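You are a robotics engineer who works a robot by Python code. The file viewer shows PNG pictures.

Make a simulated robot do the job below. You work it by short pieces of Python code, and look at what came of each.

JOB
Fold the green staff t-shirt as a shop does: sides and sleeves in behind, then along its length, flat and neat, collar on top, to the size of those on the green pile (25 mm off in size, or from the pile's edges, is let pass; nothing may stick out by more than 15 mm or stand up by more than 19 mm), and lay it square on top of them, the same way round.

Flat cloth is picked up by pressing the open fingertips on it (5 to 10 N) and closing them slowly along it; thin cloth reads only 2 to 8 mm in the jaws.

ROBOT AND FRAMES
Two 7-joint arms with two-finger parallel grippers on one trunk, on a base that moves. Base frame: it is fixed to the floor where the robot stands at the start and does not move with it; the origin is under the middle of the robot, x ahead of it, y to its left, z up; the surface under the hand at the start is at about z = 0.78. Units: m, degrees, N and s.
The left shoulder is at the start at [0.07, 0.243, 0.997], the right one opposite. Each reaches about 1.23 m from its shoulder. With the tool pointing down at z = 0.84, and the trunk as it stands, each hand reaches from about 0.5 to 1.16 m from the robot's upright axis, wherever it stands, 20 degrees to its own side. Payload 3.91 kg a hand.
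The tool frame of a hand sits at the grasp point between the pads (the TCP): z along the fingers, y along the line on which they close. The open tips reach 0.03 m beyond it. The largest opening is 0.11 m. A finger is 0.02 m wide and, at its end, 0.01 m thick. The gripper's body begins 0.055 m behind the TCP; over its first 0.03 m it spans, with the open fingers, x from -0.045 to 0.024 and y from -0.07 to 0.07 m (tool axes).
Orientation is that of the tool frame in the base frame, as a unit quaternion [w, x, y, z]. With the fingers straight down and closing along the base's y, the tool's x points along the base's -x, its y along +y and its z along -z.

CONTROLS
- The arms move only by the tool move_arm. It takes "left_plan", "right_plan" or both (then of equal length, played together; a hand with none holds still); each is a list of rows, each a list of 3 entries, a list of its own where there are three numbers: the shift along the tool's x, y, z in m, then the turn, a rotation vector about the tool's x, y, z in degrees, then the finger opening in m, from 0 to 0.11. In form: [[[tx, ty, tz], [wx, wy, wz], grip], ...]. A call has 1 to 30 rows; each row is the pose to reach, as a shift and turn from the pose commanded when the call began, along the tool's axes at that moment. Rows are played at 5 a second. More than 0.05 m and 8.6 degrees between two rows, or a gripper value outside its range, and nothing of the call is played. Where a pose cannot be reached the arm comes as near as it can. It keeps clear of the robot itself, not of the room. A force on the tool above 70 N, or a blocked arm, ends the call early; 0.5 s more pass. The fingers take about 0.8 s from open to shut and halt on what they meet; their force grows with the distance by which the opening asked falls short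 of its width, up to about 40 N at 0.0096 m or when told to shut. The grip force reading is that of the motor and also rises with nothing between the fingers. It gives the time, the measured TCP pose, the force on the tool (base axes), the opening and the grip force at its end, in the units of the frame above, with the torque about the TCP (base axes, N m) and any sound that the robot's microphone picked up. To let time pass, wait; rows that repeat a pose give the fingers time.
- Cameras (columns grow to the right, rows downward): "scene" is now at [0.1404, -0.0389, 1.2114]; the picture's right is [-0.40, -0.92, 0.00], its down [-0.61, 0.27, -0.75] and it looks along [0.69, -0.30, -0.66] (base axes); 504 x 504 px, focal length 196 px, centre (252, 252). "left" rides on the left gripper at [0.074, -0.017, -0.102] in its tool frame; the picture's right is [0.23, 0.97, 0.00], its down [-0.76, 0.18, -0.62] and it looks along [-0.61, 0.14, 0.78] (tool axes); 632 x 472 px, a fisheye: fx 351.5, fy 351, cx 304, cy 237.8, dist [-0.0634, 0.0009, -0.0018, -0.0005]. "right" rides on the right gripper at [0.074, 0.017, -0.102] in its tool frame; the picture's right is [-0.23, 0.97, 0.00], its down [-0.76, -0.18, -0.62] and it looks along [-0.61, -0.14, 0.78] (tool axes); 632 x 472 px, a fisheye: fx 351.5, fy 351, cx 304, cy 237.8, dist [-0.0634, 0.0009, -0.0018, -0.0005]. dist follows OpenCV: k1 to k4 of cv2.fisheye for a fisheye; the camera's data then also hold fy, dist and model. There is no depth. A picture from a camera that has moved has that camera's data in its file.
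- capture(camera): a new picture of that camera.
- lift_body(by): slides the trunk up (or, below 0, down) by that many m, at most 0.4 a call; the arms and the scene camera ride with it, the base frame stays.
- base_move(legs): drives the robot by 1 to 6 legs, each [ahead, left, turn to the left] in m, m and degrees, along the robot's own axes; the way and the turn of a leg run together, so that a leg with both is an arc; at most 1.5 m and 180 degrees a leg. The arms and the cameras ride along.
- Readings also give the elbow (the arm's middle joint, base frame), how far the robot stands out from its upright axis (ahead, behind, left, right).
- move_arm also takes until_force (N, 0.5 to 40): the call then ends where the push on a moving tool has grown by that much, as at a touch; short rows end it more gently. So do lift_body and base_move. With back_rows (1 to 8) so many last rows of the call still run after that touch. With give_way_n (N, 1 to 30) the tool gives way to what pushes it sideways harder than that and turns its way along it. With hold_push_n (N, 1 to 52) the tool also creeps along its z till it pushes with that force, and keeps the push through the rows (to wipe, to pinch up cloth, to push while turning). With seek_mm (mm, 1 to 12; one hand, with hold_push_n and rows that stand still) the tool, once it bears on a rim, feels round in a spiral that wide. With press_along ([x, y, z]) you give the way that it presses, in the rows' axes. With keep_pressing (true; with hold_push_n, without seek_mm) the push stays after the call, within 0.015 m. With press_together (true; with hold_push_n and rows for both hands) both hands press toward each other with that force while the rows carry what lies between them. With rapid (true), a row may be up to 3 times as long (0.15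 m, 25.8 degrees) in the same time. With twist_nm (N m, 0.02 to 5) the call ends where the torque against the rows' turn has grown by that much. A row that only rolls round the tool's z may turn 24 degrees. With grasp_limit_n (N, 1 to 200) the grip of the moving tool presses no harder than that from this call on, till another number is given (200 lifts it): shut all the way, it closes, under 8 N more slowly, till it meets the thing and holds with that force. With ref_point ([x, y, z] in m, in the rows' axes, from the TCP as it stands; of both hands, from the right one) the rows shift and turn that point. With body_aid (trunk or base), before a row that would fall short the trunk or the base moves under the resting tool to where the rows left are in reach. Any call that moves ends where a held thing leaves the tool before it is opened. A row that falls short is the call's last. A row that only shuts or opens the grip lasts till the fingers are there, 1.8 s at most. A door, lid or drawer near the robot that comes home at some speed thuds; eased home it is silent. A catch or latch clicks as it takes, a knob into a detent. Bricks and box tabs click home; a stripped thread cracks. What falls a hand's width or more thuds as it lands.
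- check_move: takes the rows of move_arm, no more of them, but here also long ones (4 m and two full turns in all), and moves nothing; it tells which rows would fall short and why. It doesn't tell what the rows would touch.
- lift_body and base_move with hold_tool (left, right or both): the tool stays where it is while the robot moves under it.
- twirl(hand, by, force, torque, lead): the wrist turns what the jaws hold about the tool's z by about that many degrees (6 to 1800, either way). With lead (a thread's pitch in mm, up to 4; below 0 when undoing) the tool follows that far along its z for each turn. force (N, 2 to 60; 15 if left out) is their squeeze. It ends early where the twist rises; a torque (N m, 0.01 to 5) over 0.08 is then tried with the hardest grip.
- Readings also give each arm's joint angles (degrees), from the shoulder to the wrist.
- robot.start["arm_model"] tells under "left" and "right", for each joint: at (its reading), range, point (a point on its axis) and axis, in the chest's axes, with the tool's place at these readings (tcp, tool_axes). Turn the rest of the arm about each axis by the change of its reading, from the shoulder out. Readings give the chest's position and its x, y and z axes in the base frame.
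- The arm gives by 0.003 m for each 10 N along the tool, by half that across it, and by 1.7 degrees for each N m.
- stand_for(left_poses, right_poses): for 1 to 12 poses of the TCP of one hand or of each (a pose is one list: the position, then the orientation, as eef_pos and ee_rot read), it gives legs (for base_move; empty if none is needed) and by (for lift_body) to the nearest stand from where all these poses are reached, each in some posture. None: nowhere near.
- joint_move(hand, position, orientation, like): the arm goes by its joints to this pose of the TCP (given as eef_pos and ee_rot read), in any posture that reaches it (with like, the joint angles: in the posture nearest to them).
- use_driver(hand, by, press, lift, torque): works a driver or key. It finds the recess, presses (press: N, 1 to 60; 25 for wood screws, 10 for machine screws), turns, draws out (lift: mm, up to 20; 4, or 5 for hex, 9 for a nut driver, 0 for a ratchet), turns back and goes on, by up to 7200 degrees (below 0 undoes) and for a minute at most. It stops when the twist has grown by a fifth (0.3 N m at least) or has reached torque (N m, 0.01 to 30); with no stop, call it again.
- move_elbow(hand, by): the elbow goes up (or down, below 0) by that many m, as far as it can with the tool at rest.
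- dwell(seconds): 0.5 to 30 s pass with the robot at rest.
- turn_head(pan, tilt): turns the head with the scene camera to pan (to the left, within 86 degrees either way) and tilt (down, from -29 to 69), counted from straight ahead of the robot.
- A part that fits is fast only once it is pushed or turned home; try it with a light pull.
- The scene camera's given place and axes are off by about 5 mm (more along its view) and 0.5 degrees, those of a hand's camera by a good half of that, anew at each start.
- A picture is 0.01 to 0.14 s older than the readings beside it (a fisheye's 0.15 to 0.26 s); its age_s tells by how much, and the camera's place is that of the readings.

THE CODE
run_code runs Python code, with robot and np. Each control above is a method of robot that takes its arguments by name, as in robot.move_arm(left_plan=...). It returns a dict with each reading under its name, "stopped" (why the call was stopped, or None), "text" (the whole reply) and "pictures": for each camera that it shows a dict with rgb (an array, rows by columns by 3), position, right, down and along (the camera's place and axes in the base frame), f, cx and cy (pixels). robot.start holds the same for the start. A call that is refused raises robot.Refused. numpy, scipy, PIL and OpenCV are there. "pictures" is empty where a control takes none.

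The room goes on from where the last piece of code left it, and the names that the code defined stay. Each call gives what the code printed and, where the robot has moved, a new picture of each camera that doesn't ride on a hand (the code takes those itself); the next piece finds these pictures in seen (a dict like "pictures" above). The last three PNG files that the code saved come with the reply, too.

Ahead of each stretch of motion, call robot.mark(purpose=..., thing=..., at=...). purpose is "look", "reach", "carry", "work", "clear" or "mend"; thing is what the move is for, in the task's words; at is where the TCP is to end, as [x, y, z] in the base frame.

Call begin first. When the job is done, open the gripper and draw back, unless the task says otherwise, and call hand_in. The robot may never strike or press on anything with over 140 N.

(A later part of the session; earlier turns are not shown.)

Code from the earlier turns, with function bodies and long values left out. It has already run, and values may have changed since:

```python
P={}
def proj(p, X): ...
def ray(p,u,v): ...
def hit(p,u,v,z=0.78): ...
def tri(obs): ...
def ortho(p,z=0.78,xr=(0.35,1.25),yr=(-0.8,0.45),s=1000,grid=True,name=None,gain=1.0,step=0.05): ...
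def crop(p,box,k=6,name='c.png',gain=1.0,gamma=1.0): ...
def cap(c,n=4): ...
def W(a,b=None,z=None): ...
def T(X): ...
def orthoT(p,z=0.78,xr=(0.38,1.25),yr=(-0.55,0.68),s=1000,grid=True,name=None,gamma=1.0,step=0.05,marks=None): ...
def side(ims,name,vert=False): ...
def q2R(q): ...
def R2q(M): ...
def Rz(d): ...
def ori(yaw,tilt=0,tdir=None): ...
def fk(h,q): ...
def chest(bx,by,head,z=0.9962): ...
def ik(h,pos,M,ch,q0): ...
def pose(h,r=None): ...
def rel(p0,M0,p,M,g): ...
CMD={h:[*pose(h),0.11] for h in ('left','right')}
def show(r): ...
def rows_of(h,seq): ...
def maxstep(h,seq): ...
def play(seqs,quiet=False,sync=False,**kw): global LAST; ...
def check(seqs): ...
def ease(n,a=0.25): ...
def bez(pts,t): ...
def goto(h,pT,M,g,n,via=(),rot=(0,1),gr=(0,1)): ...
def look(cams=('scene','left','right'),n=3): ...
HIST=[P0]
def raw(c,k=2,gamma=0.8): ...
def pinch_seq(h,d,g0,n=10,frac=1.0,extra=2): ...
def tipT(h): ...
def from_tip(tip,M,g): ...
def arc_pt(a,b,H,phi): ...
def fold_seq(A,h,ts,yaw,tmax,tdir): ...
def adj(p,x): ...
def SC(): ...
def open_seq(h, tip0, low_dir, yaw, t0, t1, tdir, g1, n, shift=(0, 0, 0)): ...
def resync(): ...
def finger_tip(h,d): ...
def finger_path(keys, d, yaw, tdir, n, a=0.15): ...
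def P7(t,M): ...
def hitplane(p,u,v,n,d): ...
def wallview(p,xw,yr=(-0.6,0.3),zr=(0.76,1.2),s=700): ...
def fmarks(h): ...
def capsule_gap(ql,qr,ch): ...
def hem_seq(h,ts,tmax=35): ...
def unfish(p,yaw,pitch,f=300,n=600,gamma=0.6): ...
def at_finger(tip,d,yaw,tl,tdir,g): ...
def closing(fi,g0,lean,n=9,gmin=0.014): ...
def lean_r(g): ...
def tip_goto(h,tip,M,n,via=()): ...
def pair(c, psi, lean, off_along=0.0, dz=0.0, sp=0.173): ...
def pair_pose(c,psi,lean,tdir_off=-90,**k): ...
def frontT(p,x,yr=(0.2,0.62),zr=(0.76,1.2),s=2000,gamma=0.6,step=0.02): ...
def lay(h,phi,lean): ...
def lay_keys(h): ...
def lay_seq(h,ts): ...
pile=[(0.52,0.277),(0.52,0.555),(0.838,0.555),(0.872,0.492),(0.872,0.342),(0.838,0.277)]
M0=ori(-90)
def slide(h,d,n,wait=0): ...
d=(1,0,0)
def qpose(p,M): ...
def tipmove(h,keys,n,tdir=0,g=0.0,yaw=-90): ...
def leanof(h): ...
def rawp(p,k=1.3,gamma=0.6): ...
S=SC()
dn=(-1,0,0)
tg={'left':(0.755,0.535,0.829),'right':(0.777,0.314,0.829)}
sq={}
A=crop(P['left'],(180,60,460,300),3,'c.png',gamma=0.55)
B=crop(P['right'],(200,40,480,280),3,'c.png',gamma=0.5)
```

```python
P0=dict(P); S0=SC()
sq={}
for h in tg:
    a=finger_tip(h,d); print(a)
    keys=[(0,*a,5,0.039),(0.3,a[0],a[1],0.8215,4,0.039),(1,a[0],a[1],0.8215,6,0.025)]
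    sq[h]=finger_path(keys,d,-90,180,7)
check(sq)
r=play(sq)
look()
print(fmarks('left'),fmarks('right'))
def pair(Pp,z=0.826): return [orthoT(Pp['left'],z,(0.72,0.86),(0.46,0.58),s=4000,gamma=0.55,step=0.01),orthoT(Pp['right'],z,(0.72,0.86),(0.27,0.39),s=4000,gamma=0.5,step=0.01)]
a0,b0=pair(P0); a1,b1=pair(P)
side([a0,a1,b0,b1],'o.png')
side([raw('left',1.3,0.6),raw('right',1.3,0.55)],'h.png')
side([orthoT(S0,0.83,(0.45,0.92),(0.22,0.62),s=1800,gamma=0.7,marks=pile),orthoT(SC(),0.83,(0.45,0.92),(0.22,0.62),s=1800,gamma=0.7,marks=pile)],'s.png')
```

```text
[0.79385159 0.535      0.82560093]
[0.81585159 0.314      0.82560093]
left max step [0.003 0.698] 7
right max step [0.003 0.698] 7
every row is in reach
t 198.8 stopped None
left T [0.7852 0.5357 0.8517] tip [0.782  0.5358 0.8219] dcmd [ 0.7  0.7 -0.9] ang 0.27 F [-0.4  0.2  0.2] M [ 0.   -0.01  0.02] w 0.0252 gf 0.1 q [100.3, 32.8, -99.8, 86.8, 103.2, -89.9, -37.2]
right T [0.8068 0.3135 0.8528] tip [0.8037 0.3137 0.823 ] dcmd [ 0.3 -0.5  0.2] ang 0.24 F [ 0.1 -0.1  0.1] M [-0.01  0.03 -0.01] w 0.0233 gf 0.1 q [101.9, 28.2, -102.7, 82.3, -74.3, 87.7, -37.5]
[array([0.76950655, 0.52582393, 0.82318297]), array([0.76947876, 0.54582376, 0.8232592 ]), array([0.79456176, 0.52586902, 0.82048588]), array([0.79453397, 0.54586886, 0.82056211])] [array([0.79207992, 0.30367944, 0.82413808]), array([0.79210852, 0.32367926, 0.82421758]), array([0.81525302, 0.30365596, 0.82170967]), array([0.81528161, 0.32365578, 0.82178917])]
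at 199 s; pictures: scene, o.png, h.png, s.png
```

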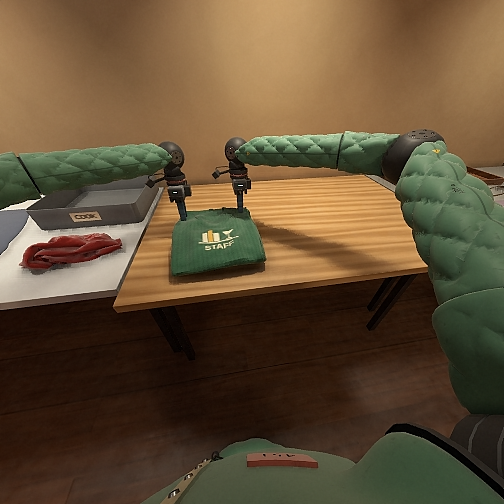

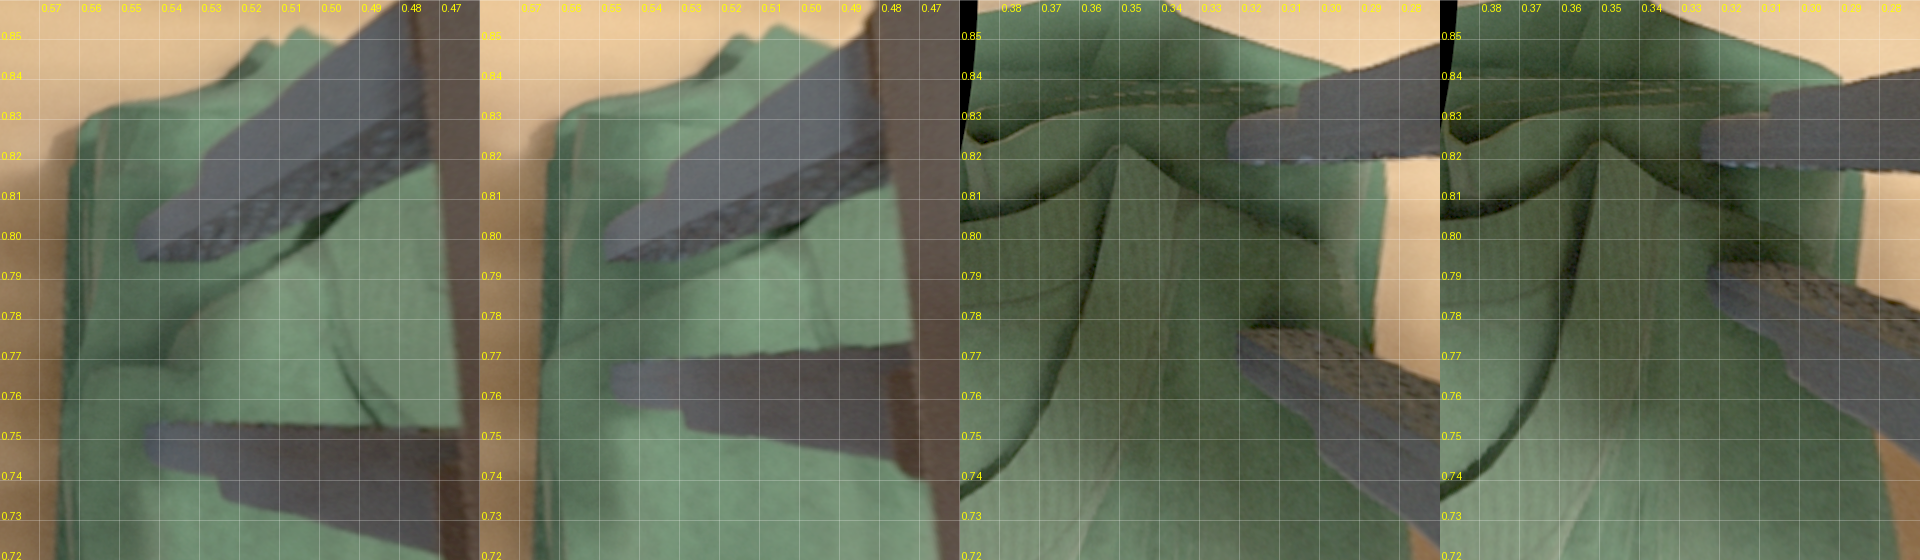

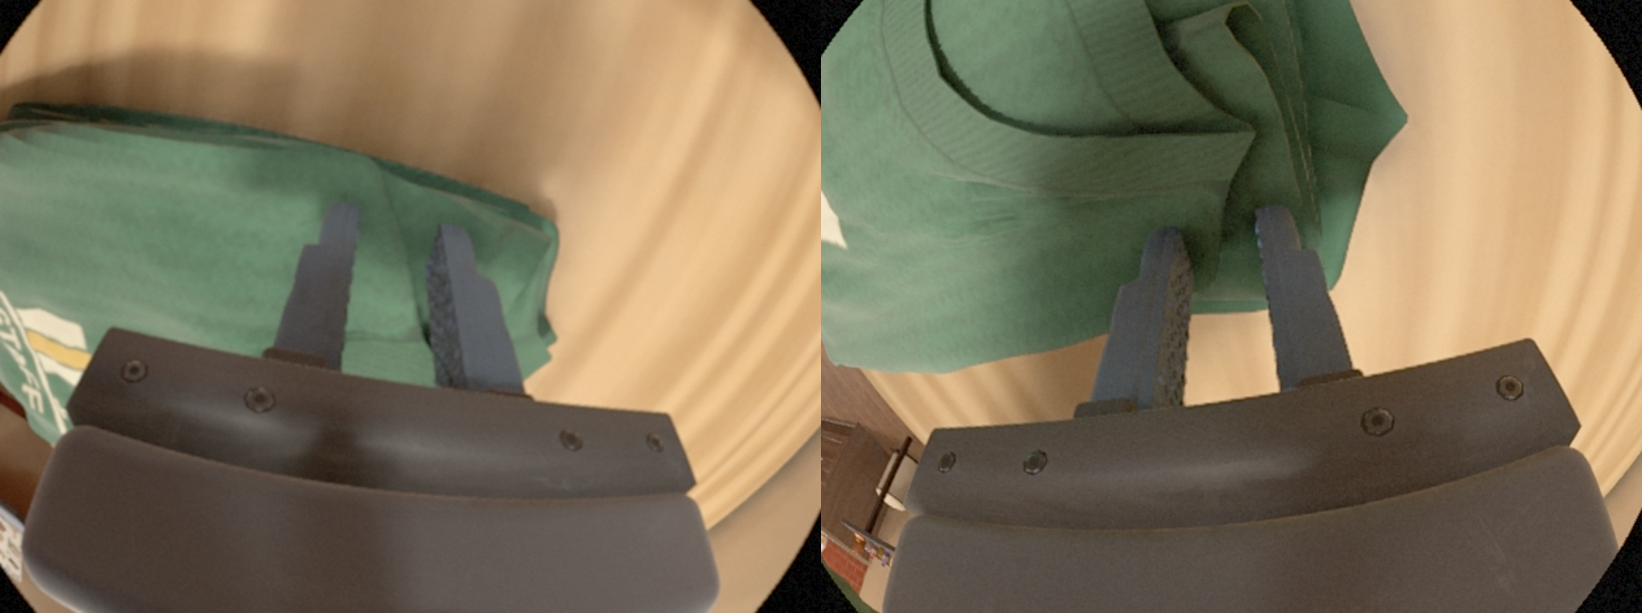

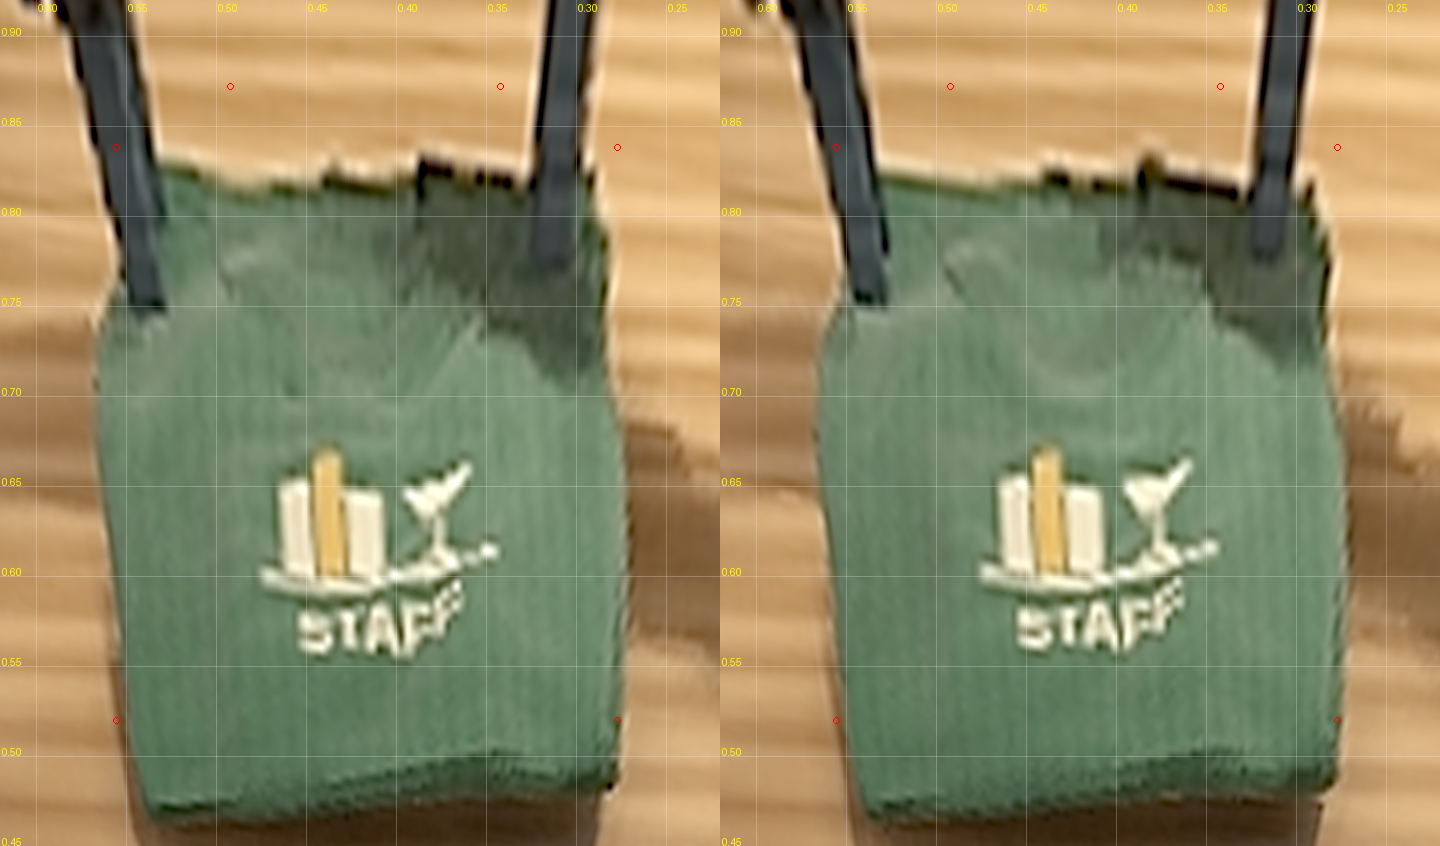

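```python
tg={'left':(0.755,0.535,0.8222),'right':(0.780,0.314,0.8232)}
sq={}
for h in tg:
    f=finger_tip(h,d); g1=f[0]-tg[h][0]
    keys=[(0,*f,6,0.025),(0.3,*f,13,0.026),(0.65,*f,11,g1),(1,*f,2.5,g1)]
    sq[h]=finger_path(keys,d,-90,180,7)
check(sq)
r=play(sq)
look(); P0=dict(P)
print(fmarks('left'),fmarks('right'))
a0,b0=pair(P)
sq={}
for h in tg:
    a=finger_tip(h,dn); g1=CMD[h][2]
    keys=[(0,*a,2.5,g1),(0.5,*a,2.5,0.022),(1,*a,2.5,0.005)]
    s=finger_path(keys,dn,-90,180,8,a=0.05); s+=[(s[-1][0],s[-1][1],0.0)]*2
    sq[h]=s
r=play(sq)
look()
a1,b1=pair(P)
side([a0,a1,b0,b1],'o.png')
side([raw('left',1.3,0.6),raw('right',1.3,0.55)],'h.png')
crop(P['scene'],(164,186,270,284),10,'s.png',gamma=0.8)
```

```text
left max step [0.004 3.881] 7
right max step [3.000e-03 3.881e+00] 7
every row is in reach
t 201.0 stopped None
left T [0.7758 0.535  0.8525] tip [0.7745 0.535  0.8225] dcmd [0.  0.  0.2] ang 0.18 F [0.1 0.4 0.3] M [-0.05  0.01  0.01] w 0.0374 gf 0.0 q [101.2, 34.2, -100.4, 90.5, 100.7, -87.0, -35.2]
right T [0.7997 0.3141 0.8527] tip [0.7984 0.314  0.8227] dcmd [0.5 0.1 0.4] ang 0.14 F [ 0.1 -0.2  0.2] M [-0.01  0.03  0.  ] w 0.0344 gf 0.1 q [103.3, 29.2, -104.1, 85.5, -76.4, 84.7, -35.6]
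[array([0.75585153, 0.52499013, 0.82329937]), array([0.75581332, 0.5449901 , 0.82329376]), array([0.79321966, 0.5250611 , 0.82175726]), array([0.79318144, 0.54506106, 0.82175166])] [array([0.78124464, 0.30405866, 0.82347666]), array([0.78126198, 0.32405862, 0.82343866]), array([0.81561358, 0.30402609, 0.82201559]), array([0.81563092, 0.32402604, 0.82197759])]
t 203.5 stopped None
left T [0.759  0.5352 0.8528] tip [0.7577 0.5352 0.8228] dcmd [ 0.2  0.2 -0.3] ang 0.14 F [ 0.2 -0.3  0.7] M [ 0.02  0.   -0.01] w 0.003 gf 40.0 q [101.3, 35.2, -100.1, 93.0, 100.6, -87.2, -33.6]
right T [0.7844 0.3136 0.8529] tip [0.7831 0.3137 0.8229] dcmd [ 0.6 -0.4 -0. ] ang 0.24 F [ 0.1 -0.2  0.4] M [ 0.01  0.02 -0.01] w 0.0019 gf 39.9 q [103.4, 30.3, -103.8, 88.0, -76.3, 84.5, -34.2]
at 204 s; pictures: scene, o.png, h.png, s.png
```

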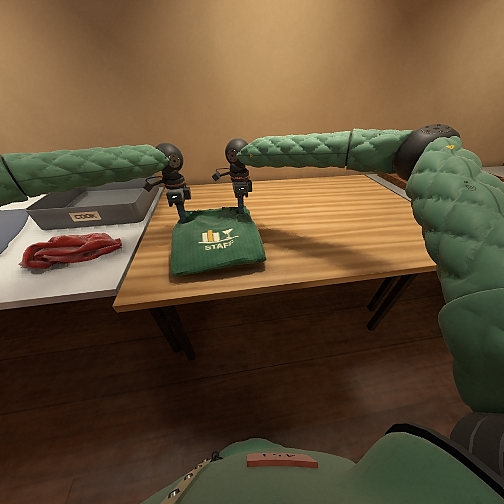

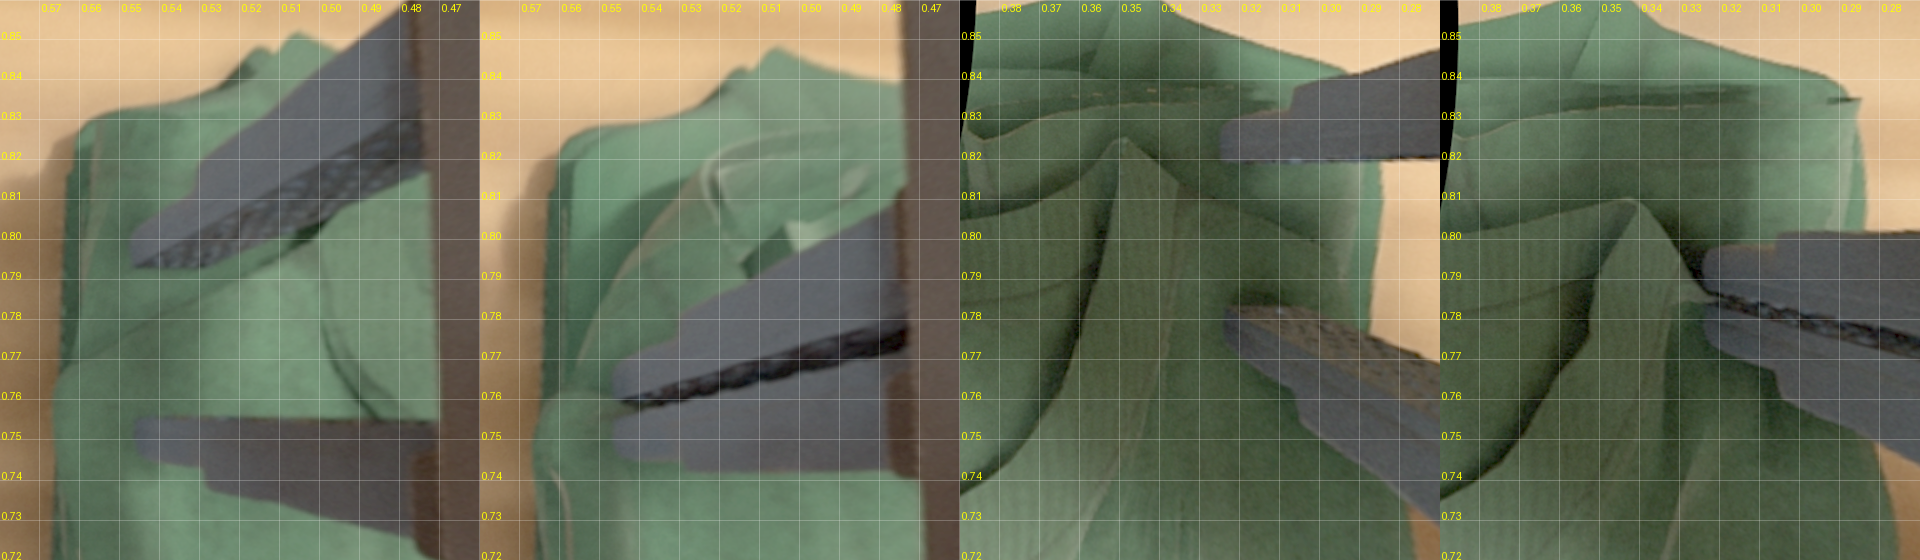

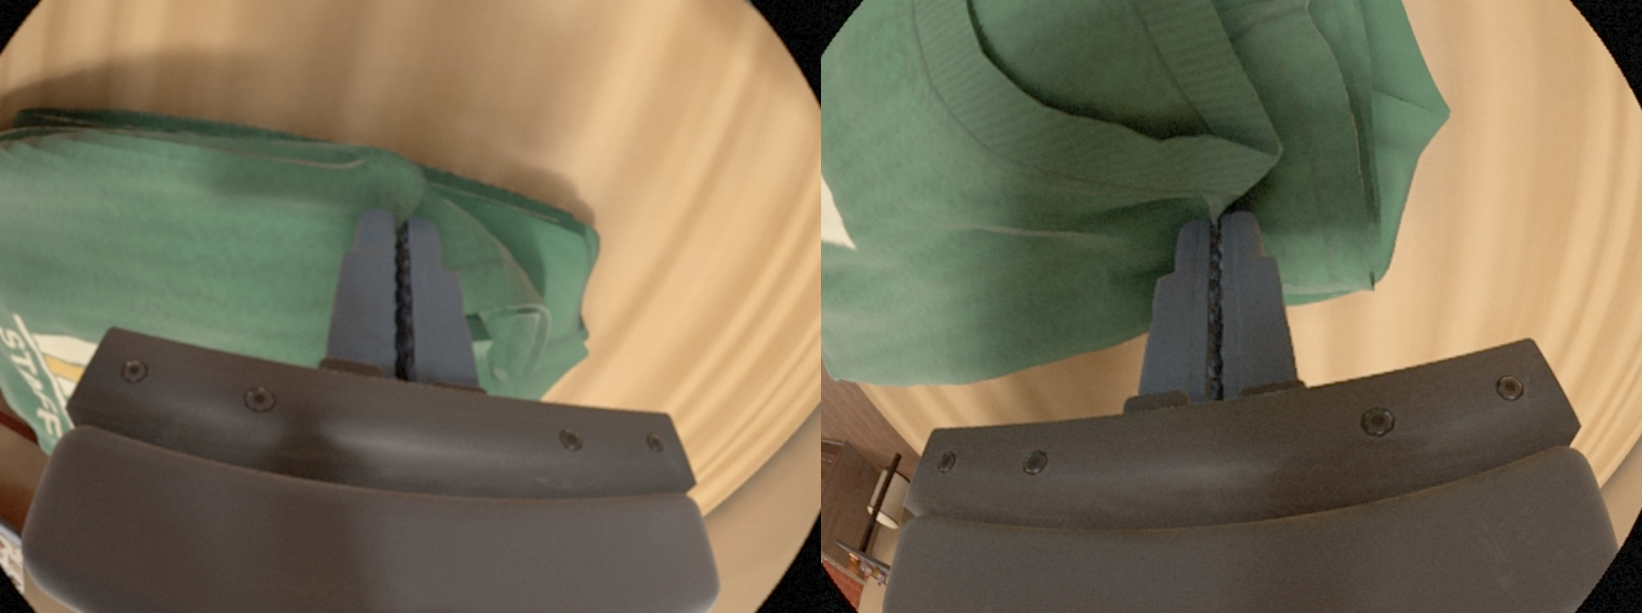

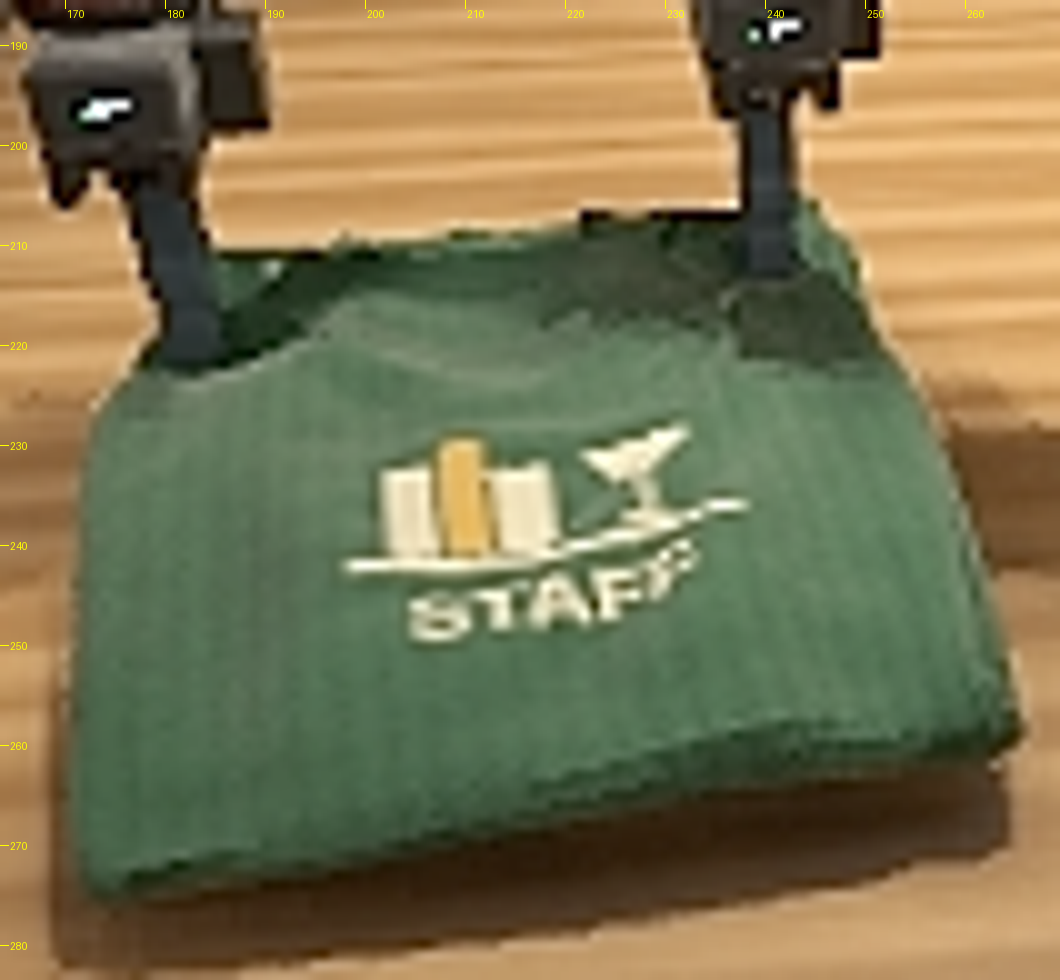

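```python
A=crop(P['left'],(240,90,470,320),6,'h.png',gamma=0.6)
```

```text
at 204 s; pictures: h.png
```

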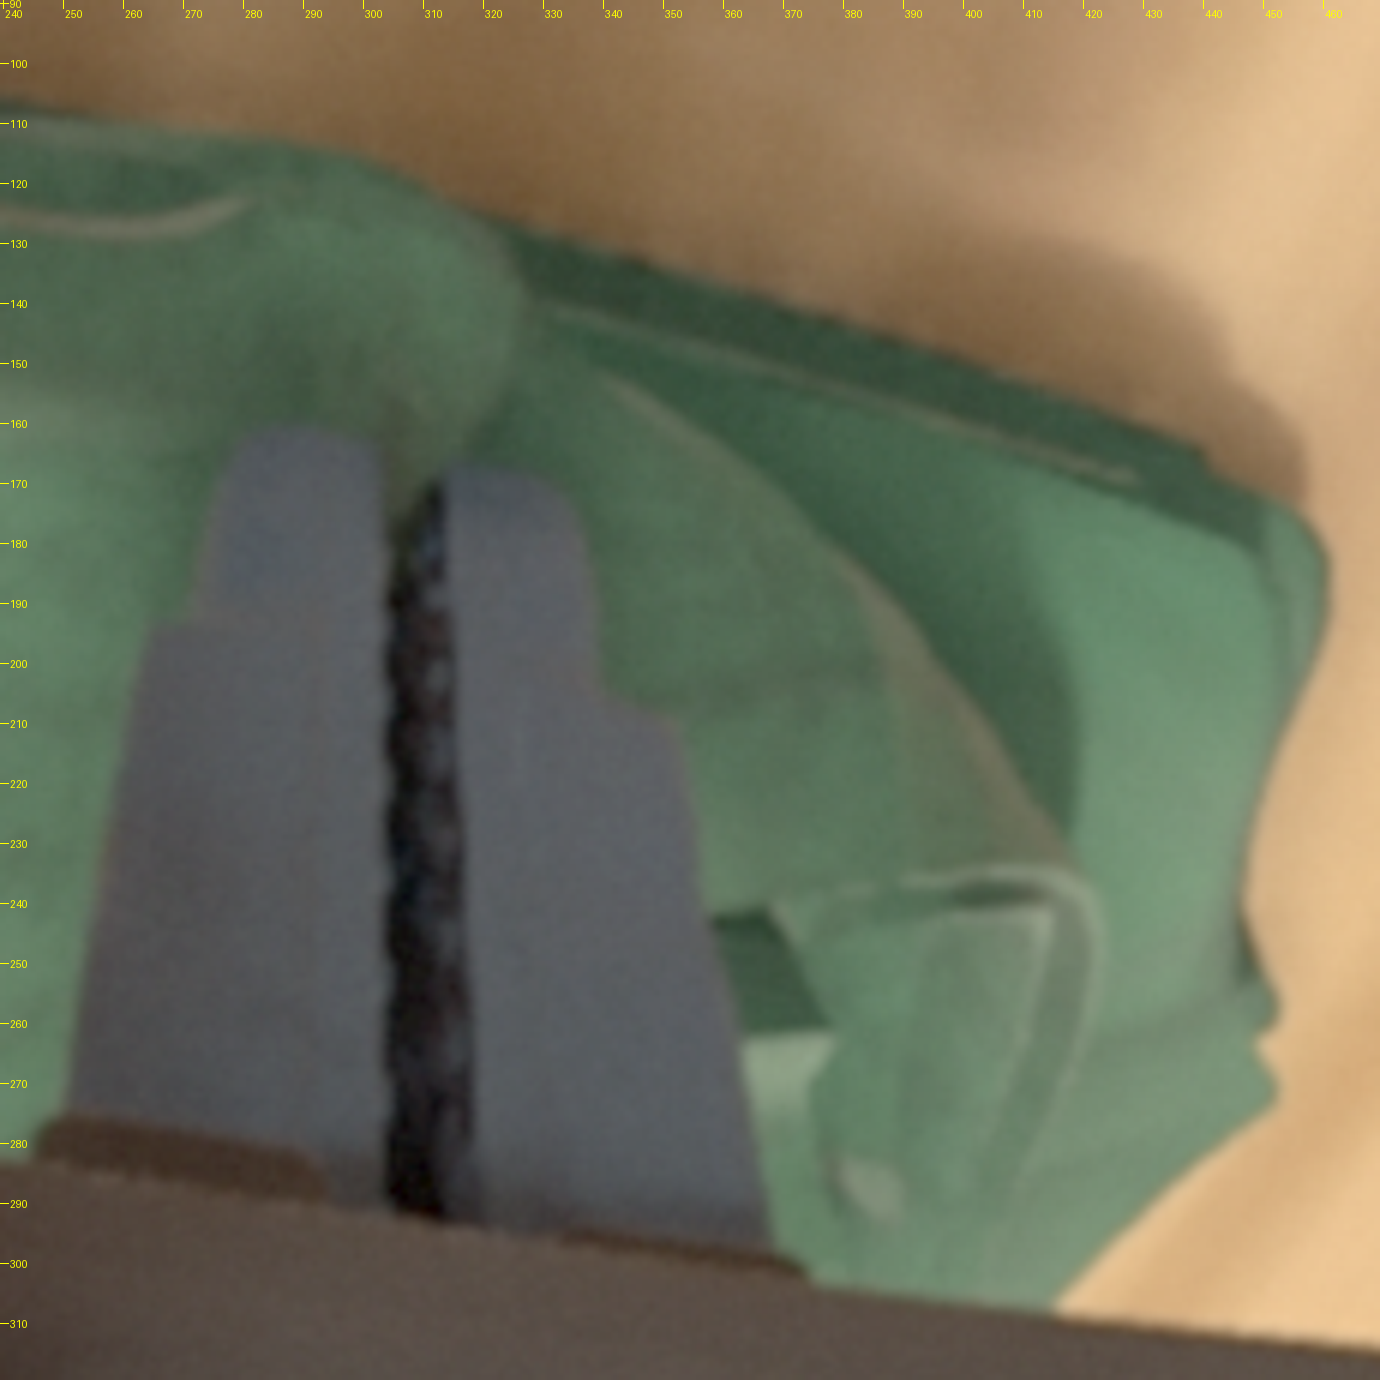

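```python
robot.mark(purpose='mend',thing='green staff t-shirt: draw the collar half forward over the hem',at=W(0.83,0.535,0.86).tolist())
P0=dict(P); S0=SC()
a=tipT('left'); b=tipT('right')
sq={'left':tipmove('left',[(0,*a,2.5),(0.5,a[0]+0.002,a[1],0.843,2),(1,a[0]+0.014,a[1],0.858,0)],5,tdir=180),
    'right':tipmove('right',[(0,*b,2.5),(0.5,b[0]+0.001,b[1],0.843,2),(1,b[0]+0.008,b[1]-0.002,0.858,0)],5,tdir=180)}
r=play(sq)
look()
side([raw('left',1.3,0.6),raw('right',1.3,0.55)],'h.png')
crop(P['left'],(220,70,450,300),5,'o.png',gamma=0.6)
crop(P['scene'],(164,186,270,284),10,'s.png',gamma=0.8)
```

```text
t 205.2 stopped None
left T [0.7714 0.5352 0.8872] tip [0.7713 0.5353 0.8572] dcmd [-0.1  0.2 -0.8] ang 0.26 F [-0.7 -0.4 -0.5] M [ 0.03 -0.   -0.01] w 0.003 gf 40.2 q [102.8, 34.9, -98.6, 91.8, 100.0, -88.3, -34.3]
right T [0.791  0.3116 0.8876] tip [0.791  0.3115 0.8576] dcmd [ 0.5 -0.4 -0.4] ang 0.23 F [-0.2 -0.   0.1] M [-0.    0.02  0.  ] w 0.0019 gf 39.5 q [105.3, 30.4, -102.9, 87.9, -77.1, 85.5, -34.2]
at 206 s; pictures: scene, h.png, o.png, s.png
```

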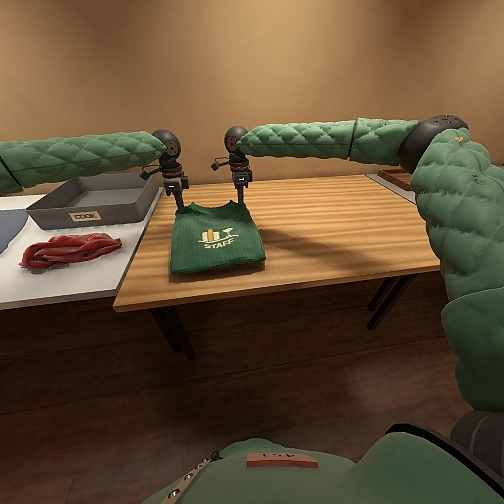

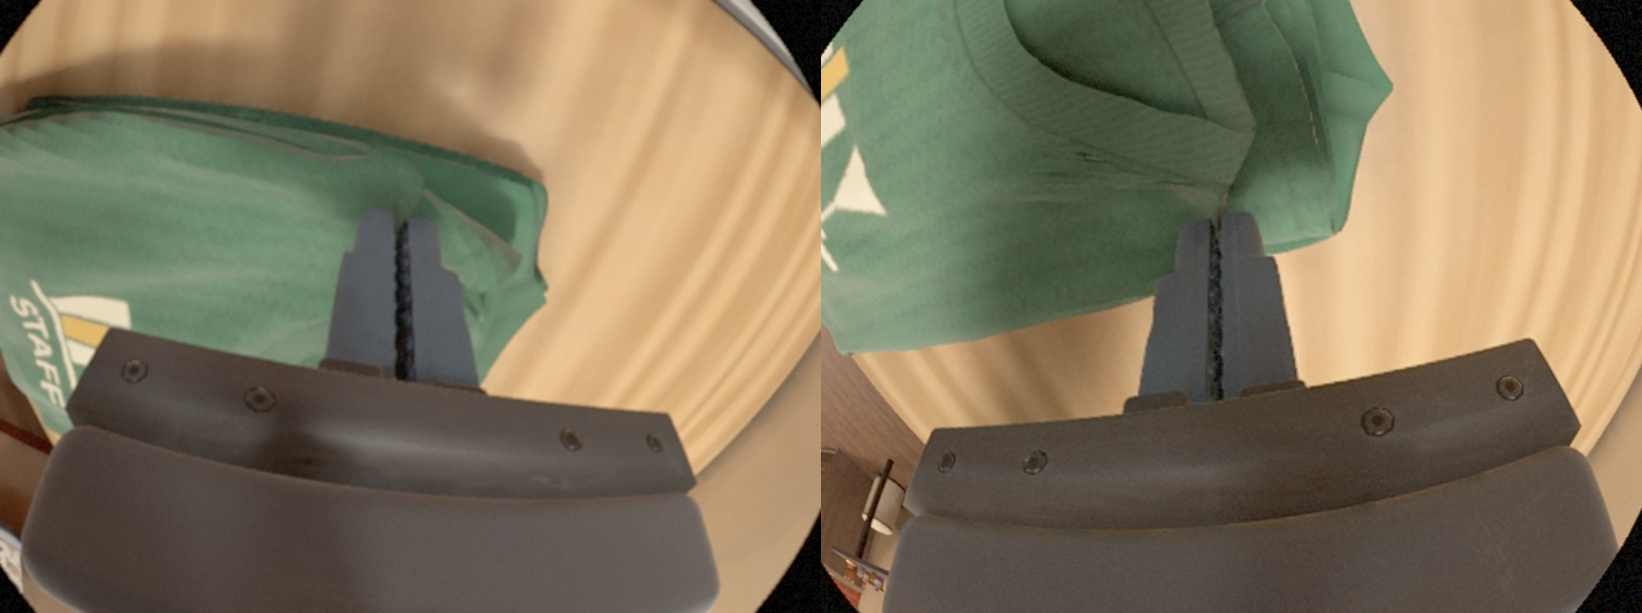

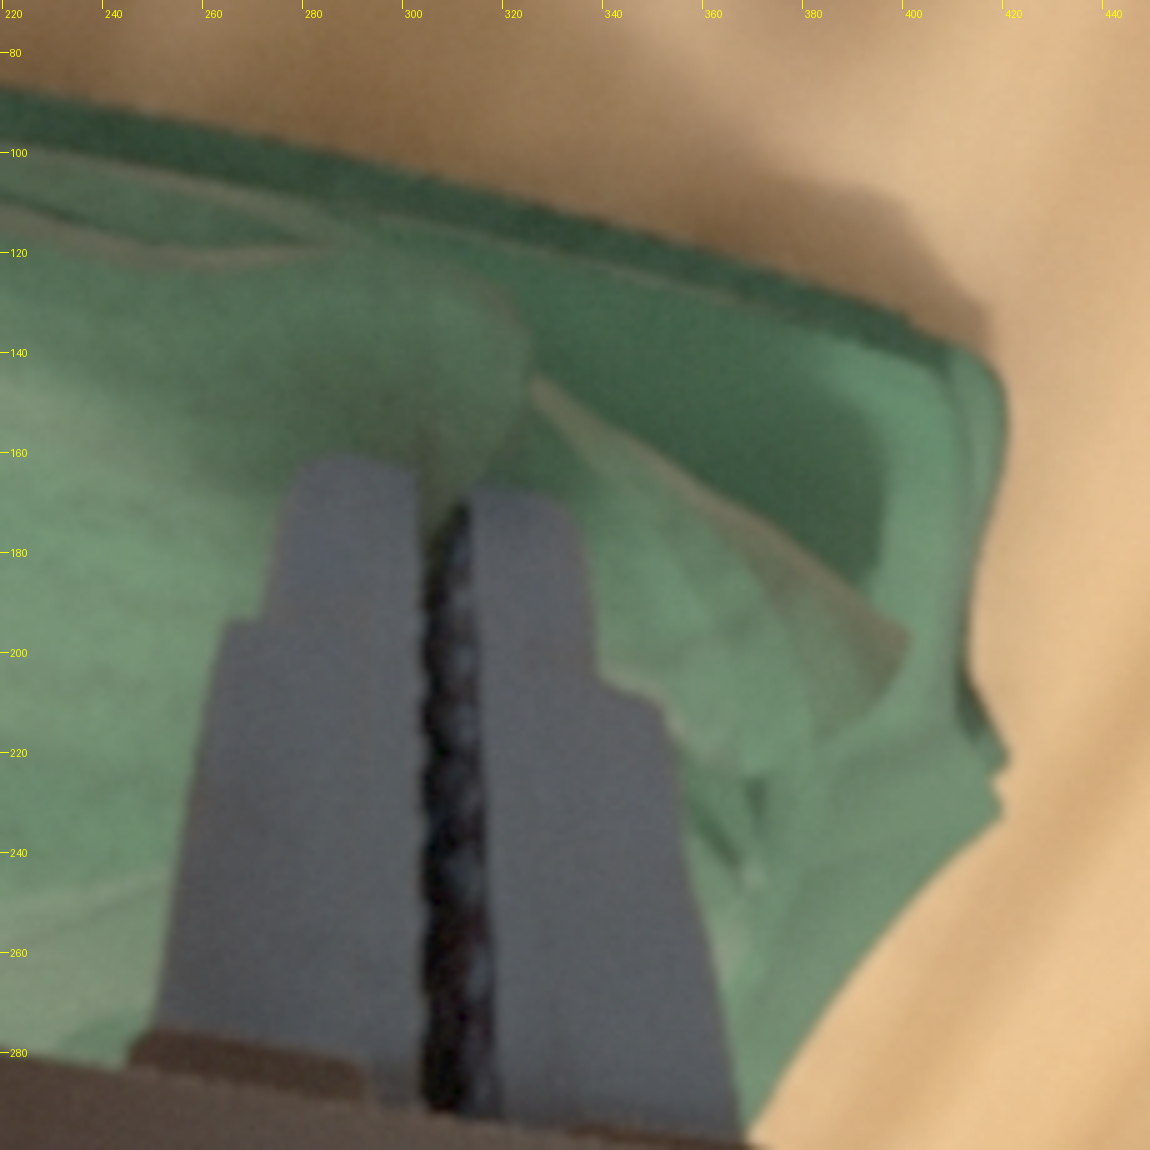

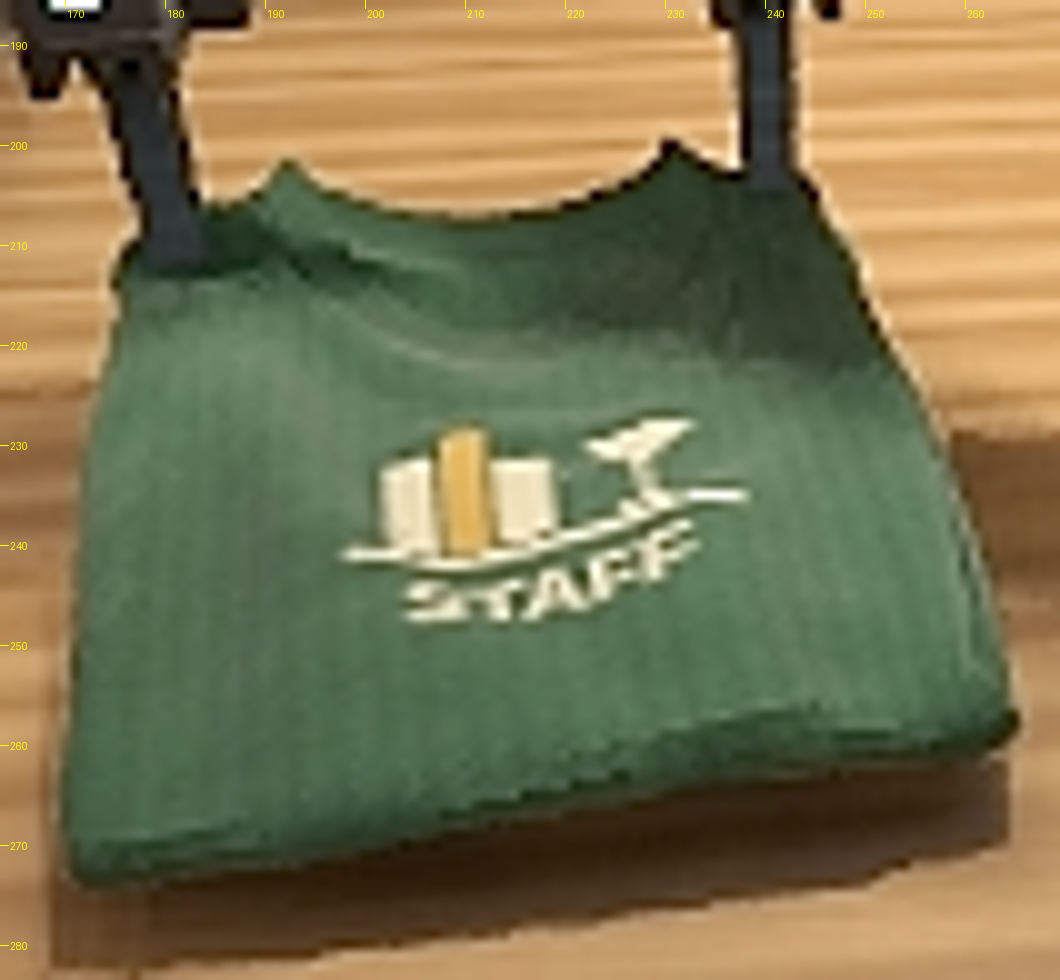

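```python
robot.mark(purpose='mend',thing='green staff t-shirt: free the hem from the left pinch',at=W(0.795,0.535,0.852).tolist())
h='left'
a=tipT(h)
s=tipmove(h,[(0,*a,0),(0.5,0.761,0.535,0.842,1),(1,0.7585,0.535,0.8232,2.5)],4,tdir=180)
nf=(0.7570,0.535,0.8232)
s+=finger_path([(0,*nf,2.5,0.003),(0.5,*nf,3,0.035),(1,*nf,2.5,0.072)],dn,-90,180,9)
check({h:s})
r=play({h:s})
look()
print(fmarks('left'))
side([orthoT(P['left'],0.824,(0.72,0.86),(0.45,0.58),s=5000,gamma=0.55,step=0.01),raw('left',1.5,0.6)],'h.png')
crop(P['scene'],(164,186,270,284),10,'s.png',gamma=0.8)
```

```text
left max step [0.011 0.813] 13
every row is in reach
t 208.5 stopped None
left T [0.7953 0.5353 0.8511] tip [0.794  0.5354 0.8211] dcmd [ 1.   0.3 -0.5] ang 0.29 F [-0.5  0.2  0.1] M [-0.03 -0.02  0.01] w 0.0718 gf 0.1 q [100.5, 32.8, -100.0, 87.1, 100.5, -87.5, -36.9]
right T [0.7911 0.3118 0.8879] tip [0.791  0.3118 0.8579] dcmd [ 0.6 -0.2 -0.1] ang 0.23 F [-0.1 -0.  -0.1] M [-0.    0.05 -0.02] w 0.0019 gf 40.1 q [105.3, 30.4, -102.9, 87.9, -77.1, 85.5, -34.2]
[array([0.75814037, 0.52531609, 0.82263621]), array([0.75807271, 0.54531583, 0.82271247]), array([0.82987329, 0.52557057, 0.81954364]), array([0.82980562, 0.54557031, 0.81961991])]
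at 209 s; pictures: scene, h.png, s.png
```

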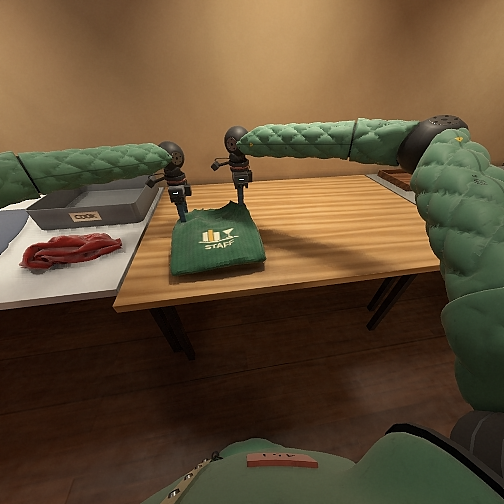

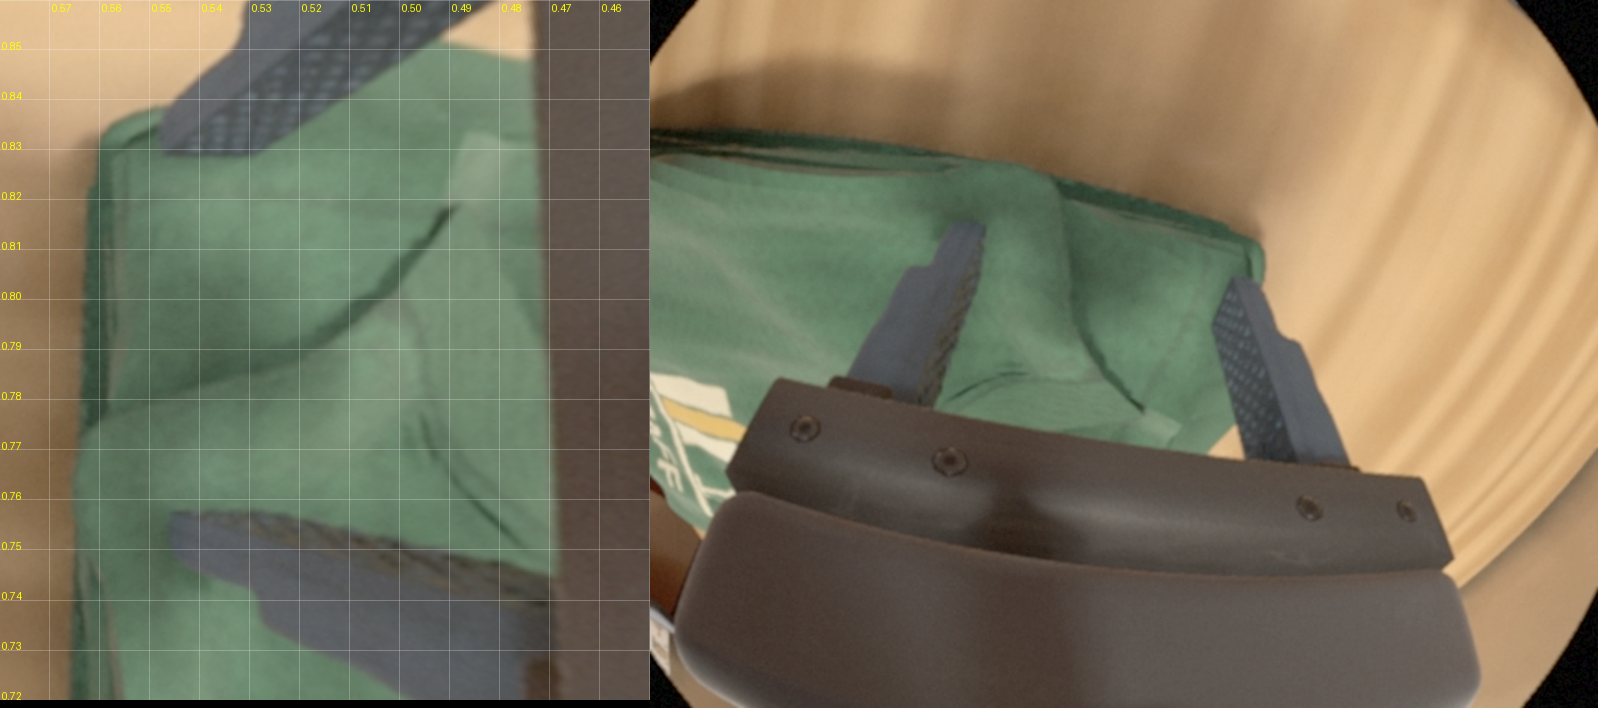

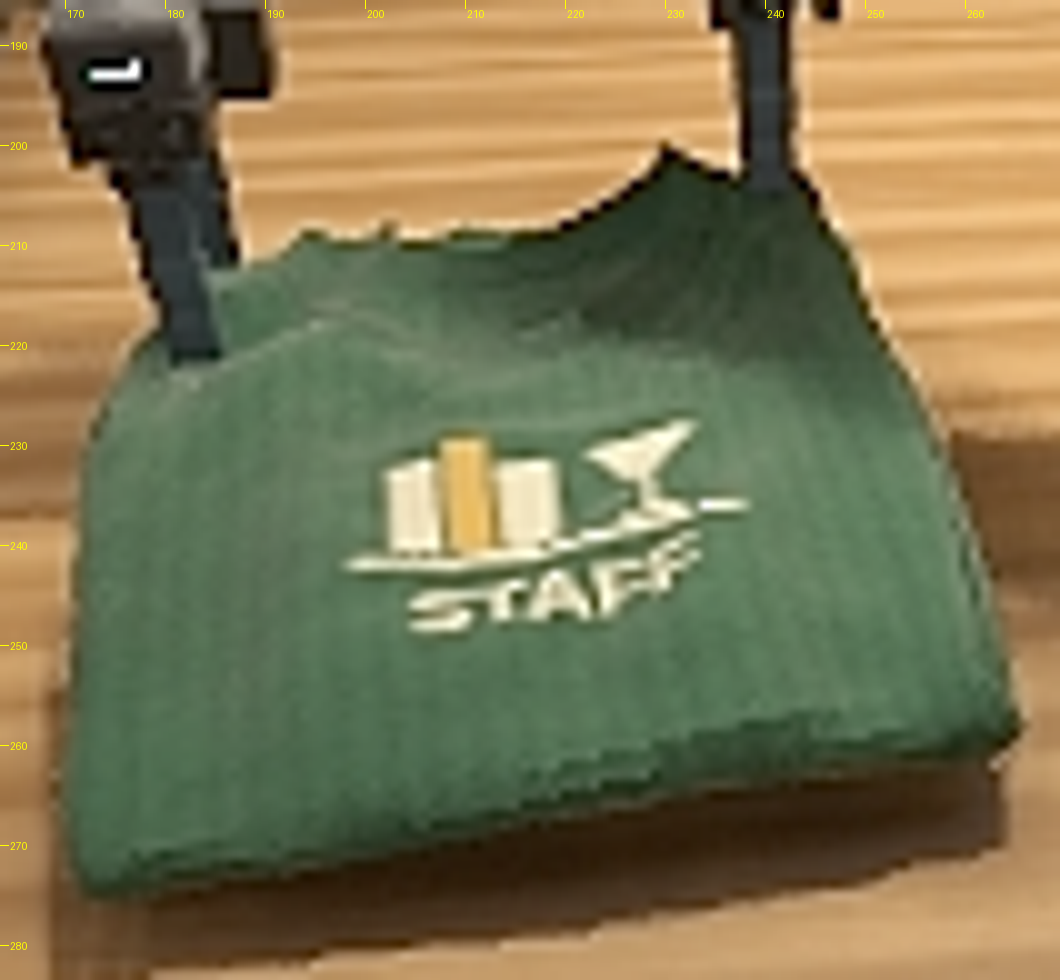

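```python
robot.mark(purpose='mend',thing='green staff t-shirt: pinch its left shoulder alone',at=W(0.767,0.520,0.856).tolist())
a=finger_tip(h,dn)
b=(0.764,0.520,0.8258)
keys=[(0,*a,2.5,0.072),(0.3,a[0],a[1]-0.001,0.846,2,0.070),(0.7,b[0],b[1]+0.001,0.846,0.5,0.042),(1,*b,0,0.040)]
s=finger_path(keys,dn,-90,180,9)
s+=finger_path([(0,*b,0,0.040),(0.5,*b,0,0.022),(1,*b,0,0.005)],dn,-90,180,8,a=0.05); s+=[(s[-1][0],s[-1][1],0.0)]*2
check({h:s})
r=play({h:s})
look()
print(fmarks('left'))
side([orthoT(P['left'],0.824,(0.72,0.86),(0.45,0.58),s=5000,gamma=0.55,step=0.01),raw('left',1.5,0.6)],'h.png')
crop(P['scene'],(164,186,270,284),10,'s.png',gamma=0.8)
```

```text
left max step [0.011 0.546] 19
every row is in reach
t 212.9 stopped None
left T [0.7666 0.5204 0.8552] tip [0.7666 0.5203 0.8252] dcmd [ 0.1  0.4 -0.6] ang 0.2 F [ 0.   0.  -0.2] M [ 0.01 -0.01  0.01] w 0.0022 gf 39.9 q [101.1, 34.1, -99.6, 92.9, 98.5, -85.8, -32.4]
right T [0.7911 0.3119 0.8879] tip [0.791  0.3119 0.8579] dcmd [ 0.5 -0.1 -0.1] ang 0.23 F [0.1 0.2 0.1] M [-0.02  0.08 -0.02] w 0.0019 gf 40.4 q [105.3, 30.3, -102.9, 87.9, -77.1, 85.5, -34.2]
[array([0.76548455, 0.51026876, 0.82522791]), array([0.76544646, 0.53026864, 0.82517165]), array([0.76768455, 0.51027295, 0.82522859]), array([0.76764646, 0.53027284, 0.82517233])]
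at 213 s; pictures: scene, h.png, s.png
```

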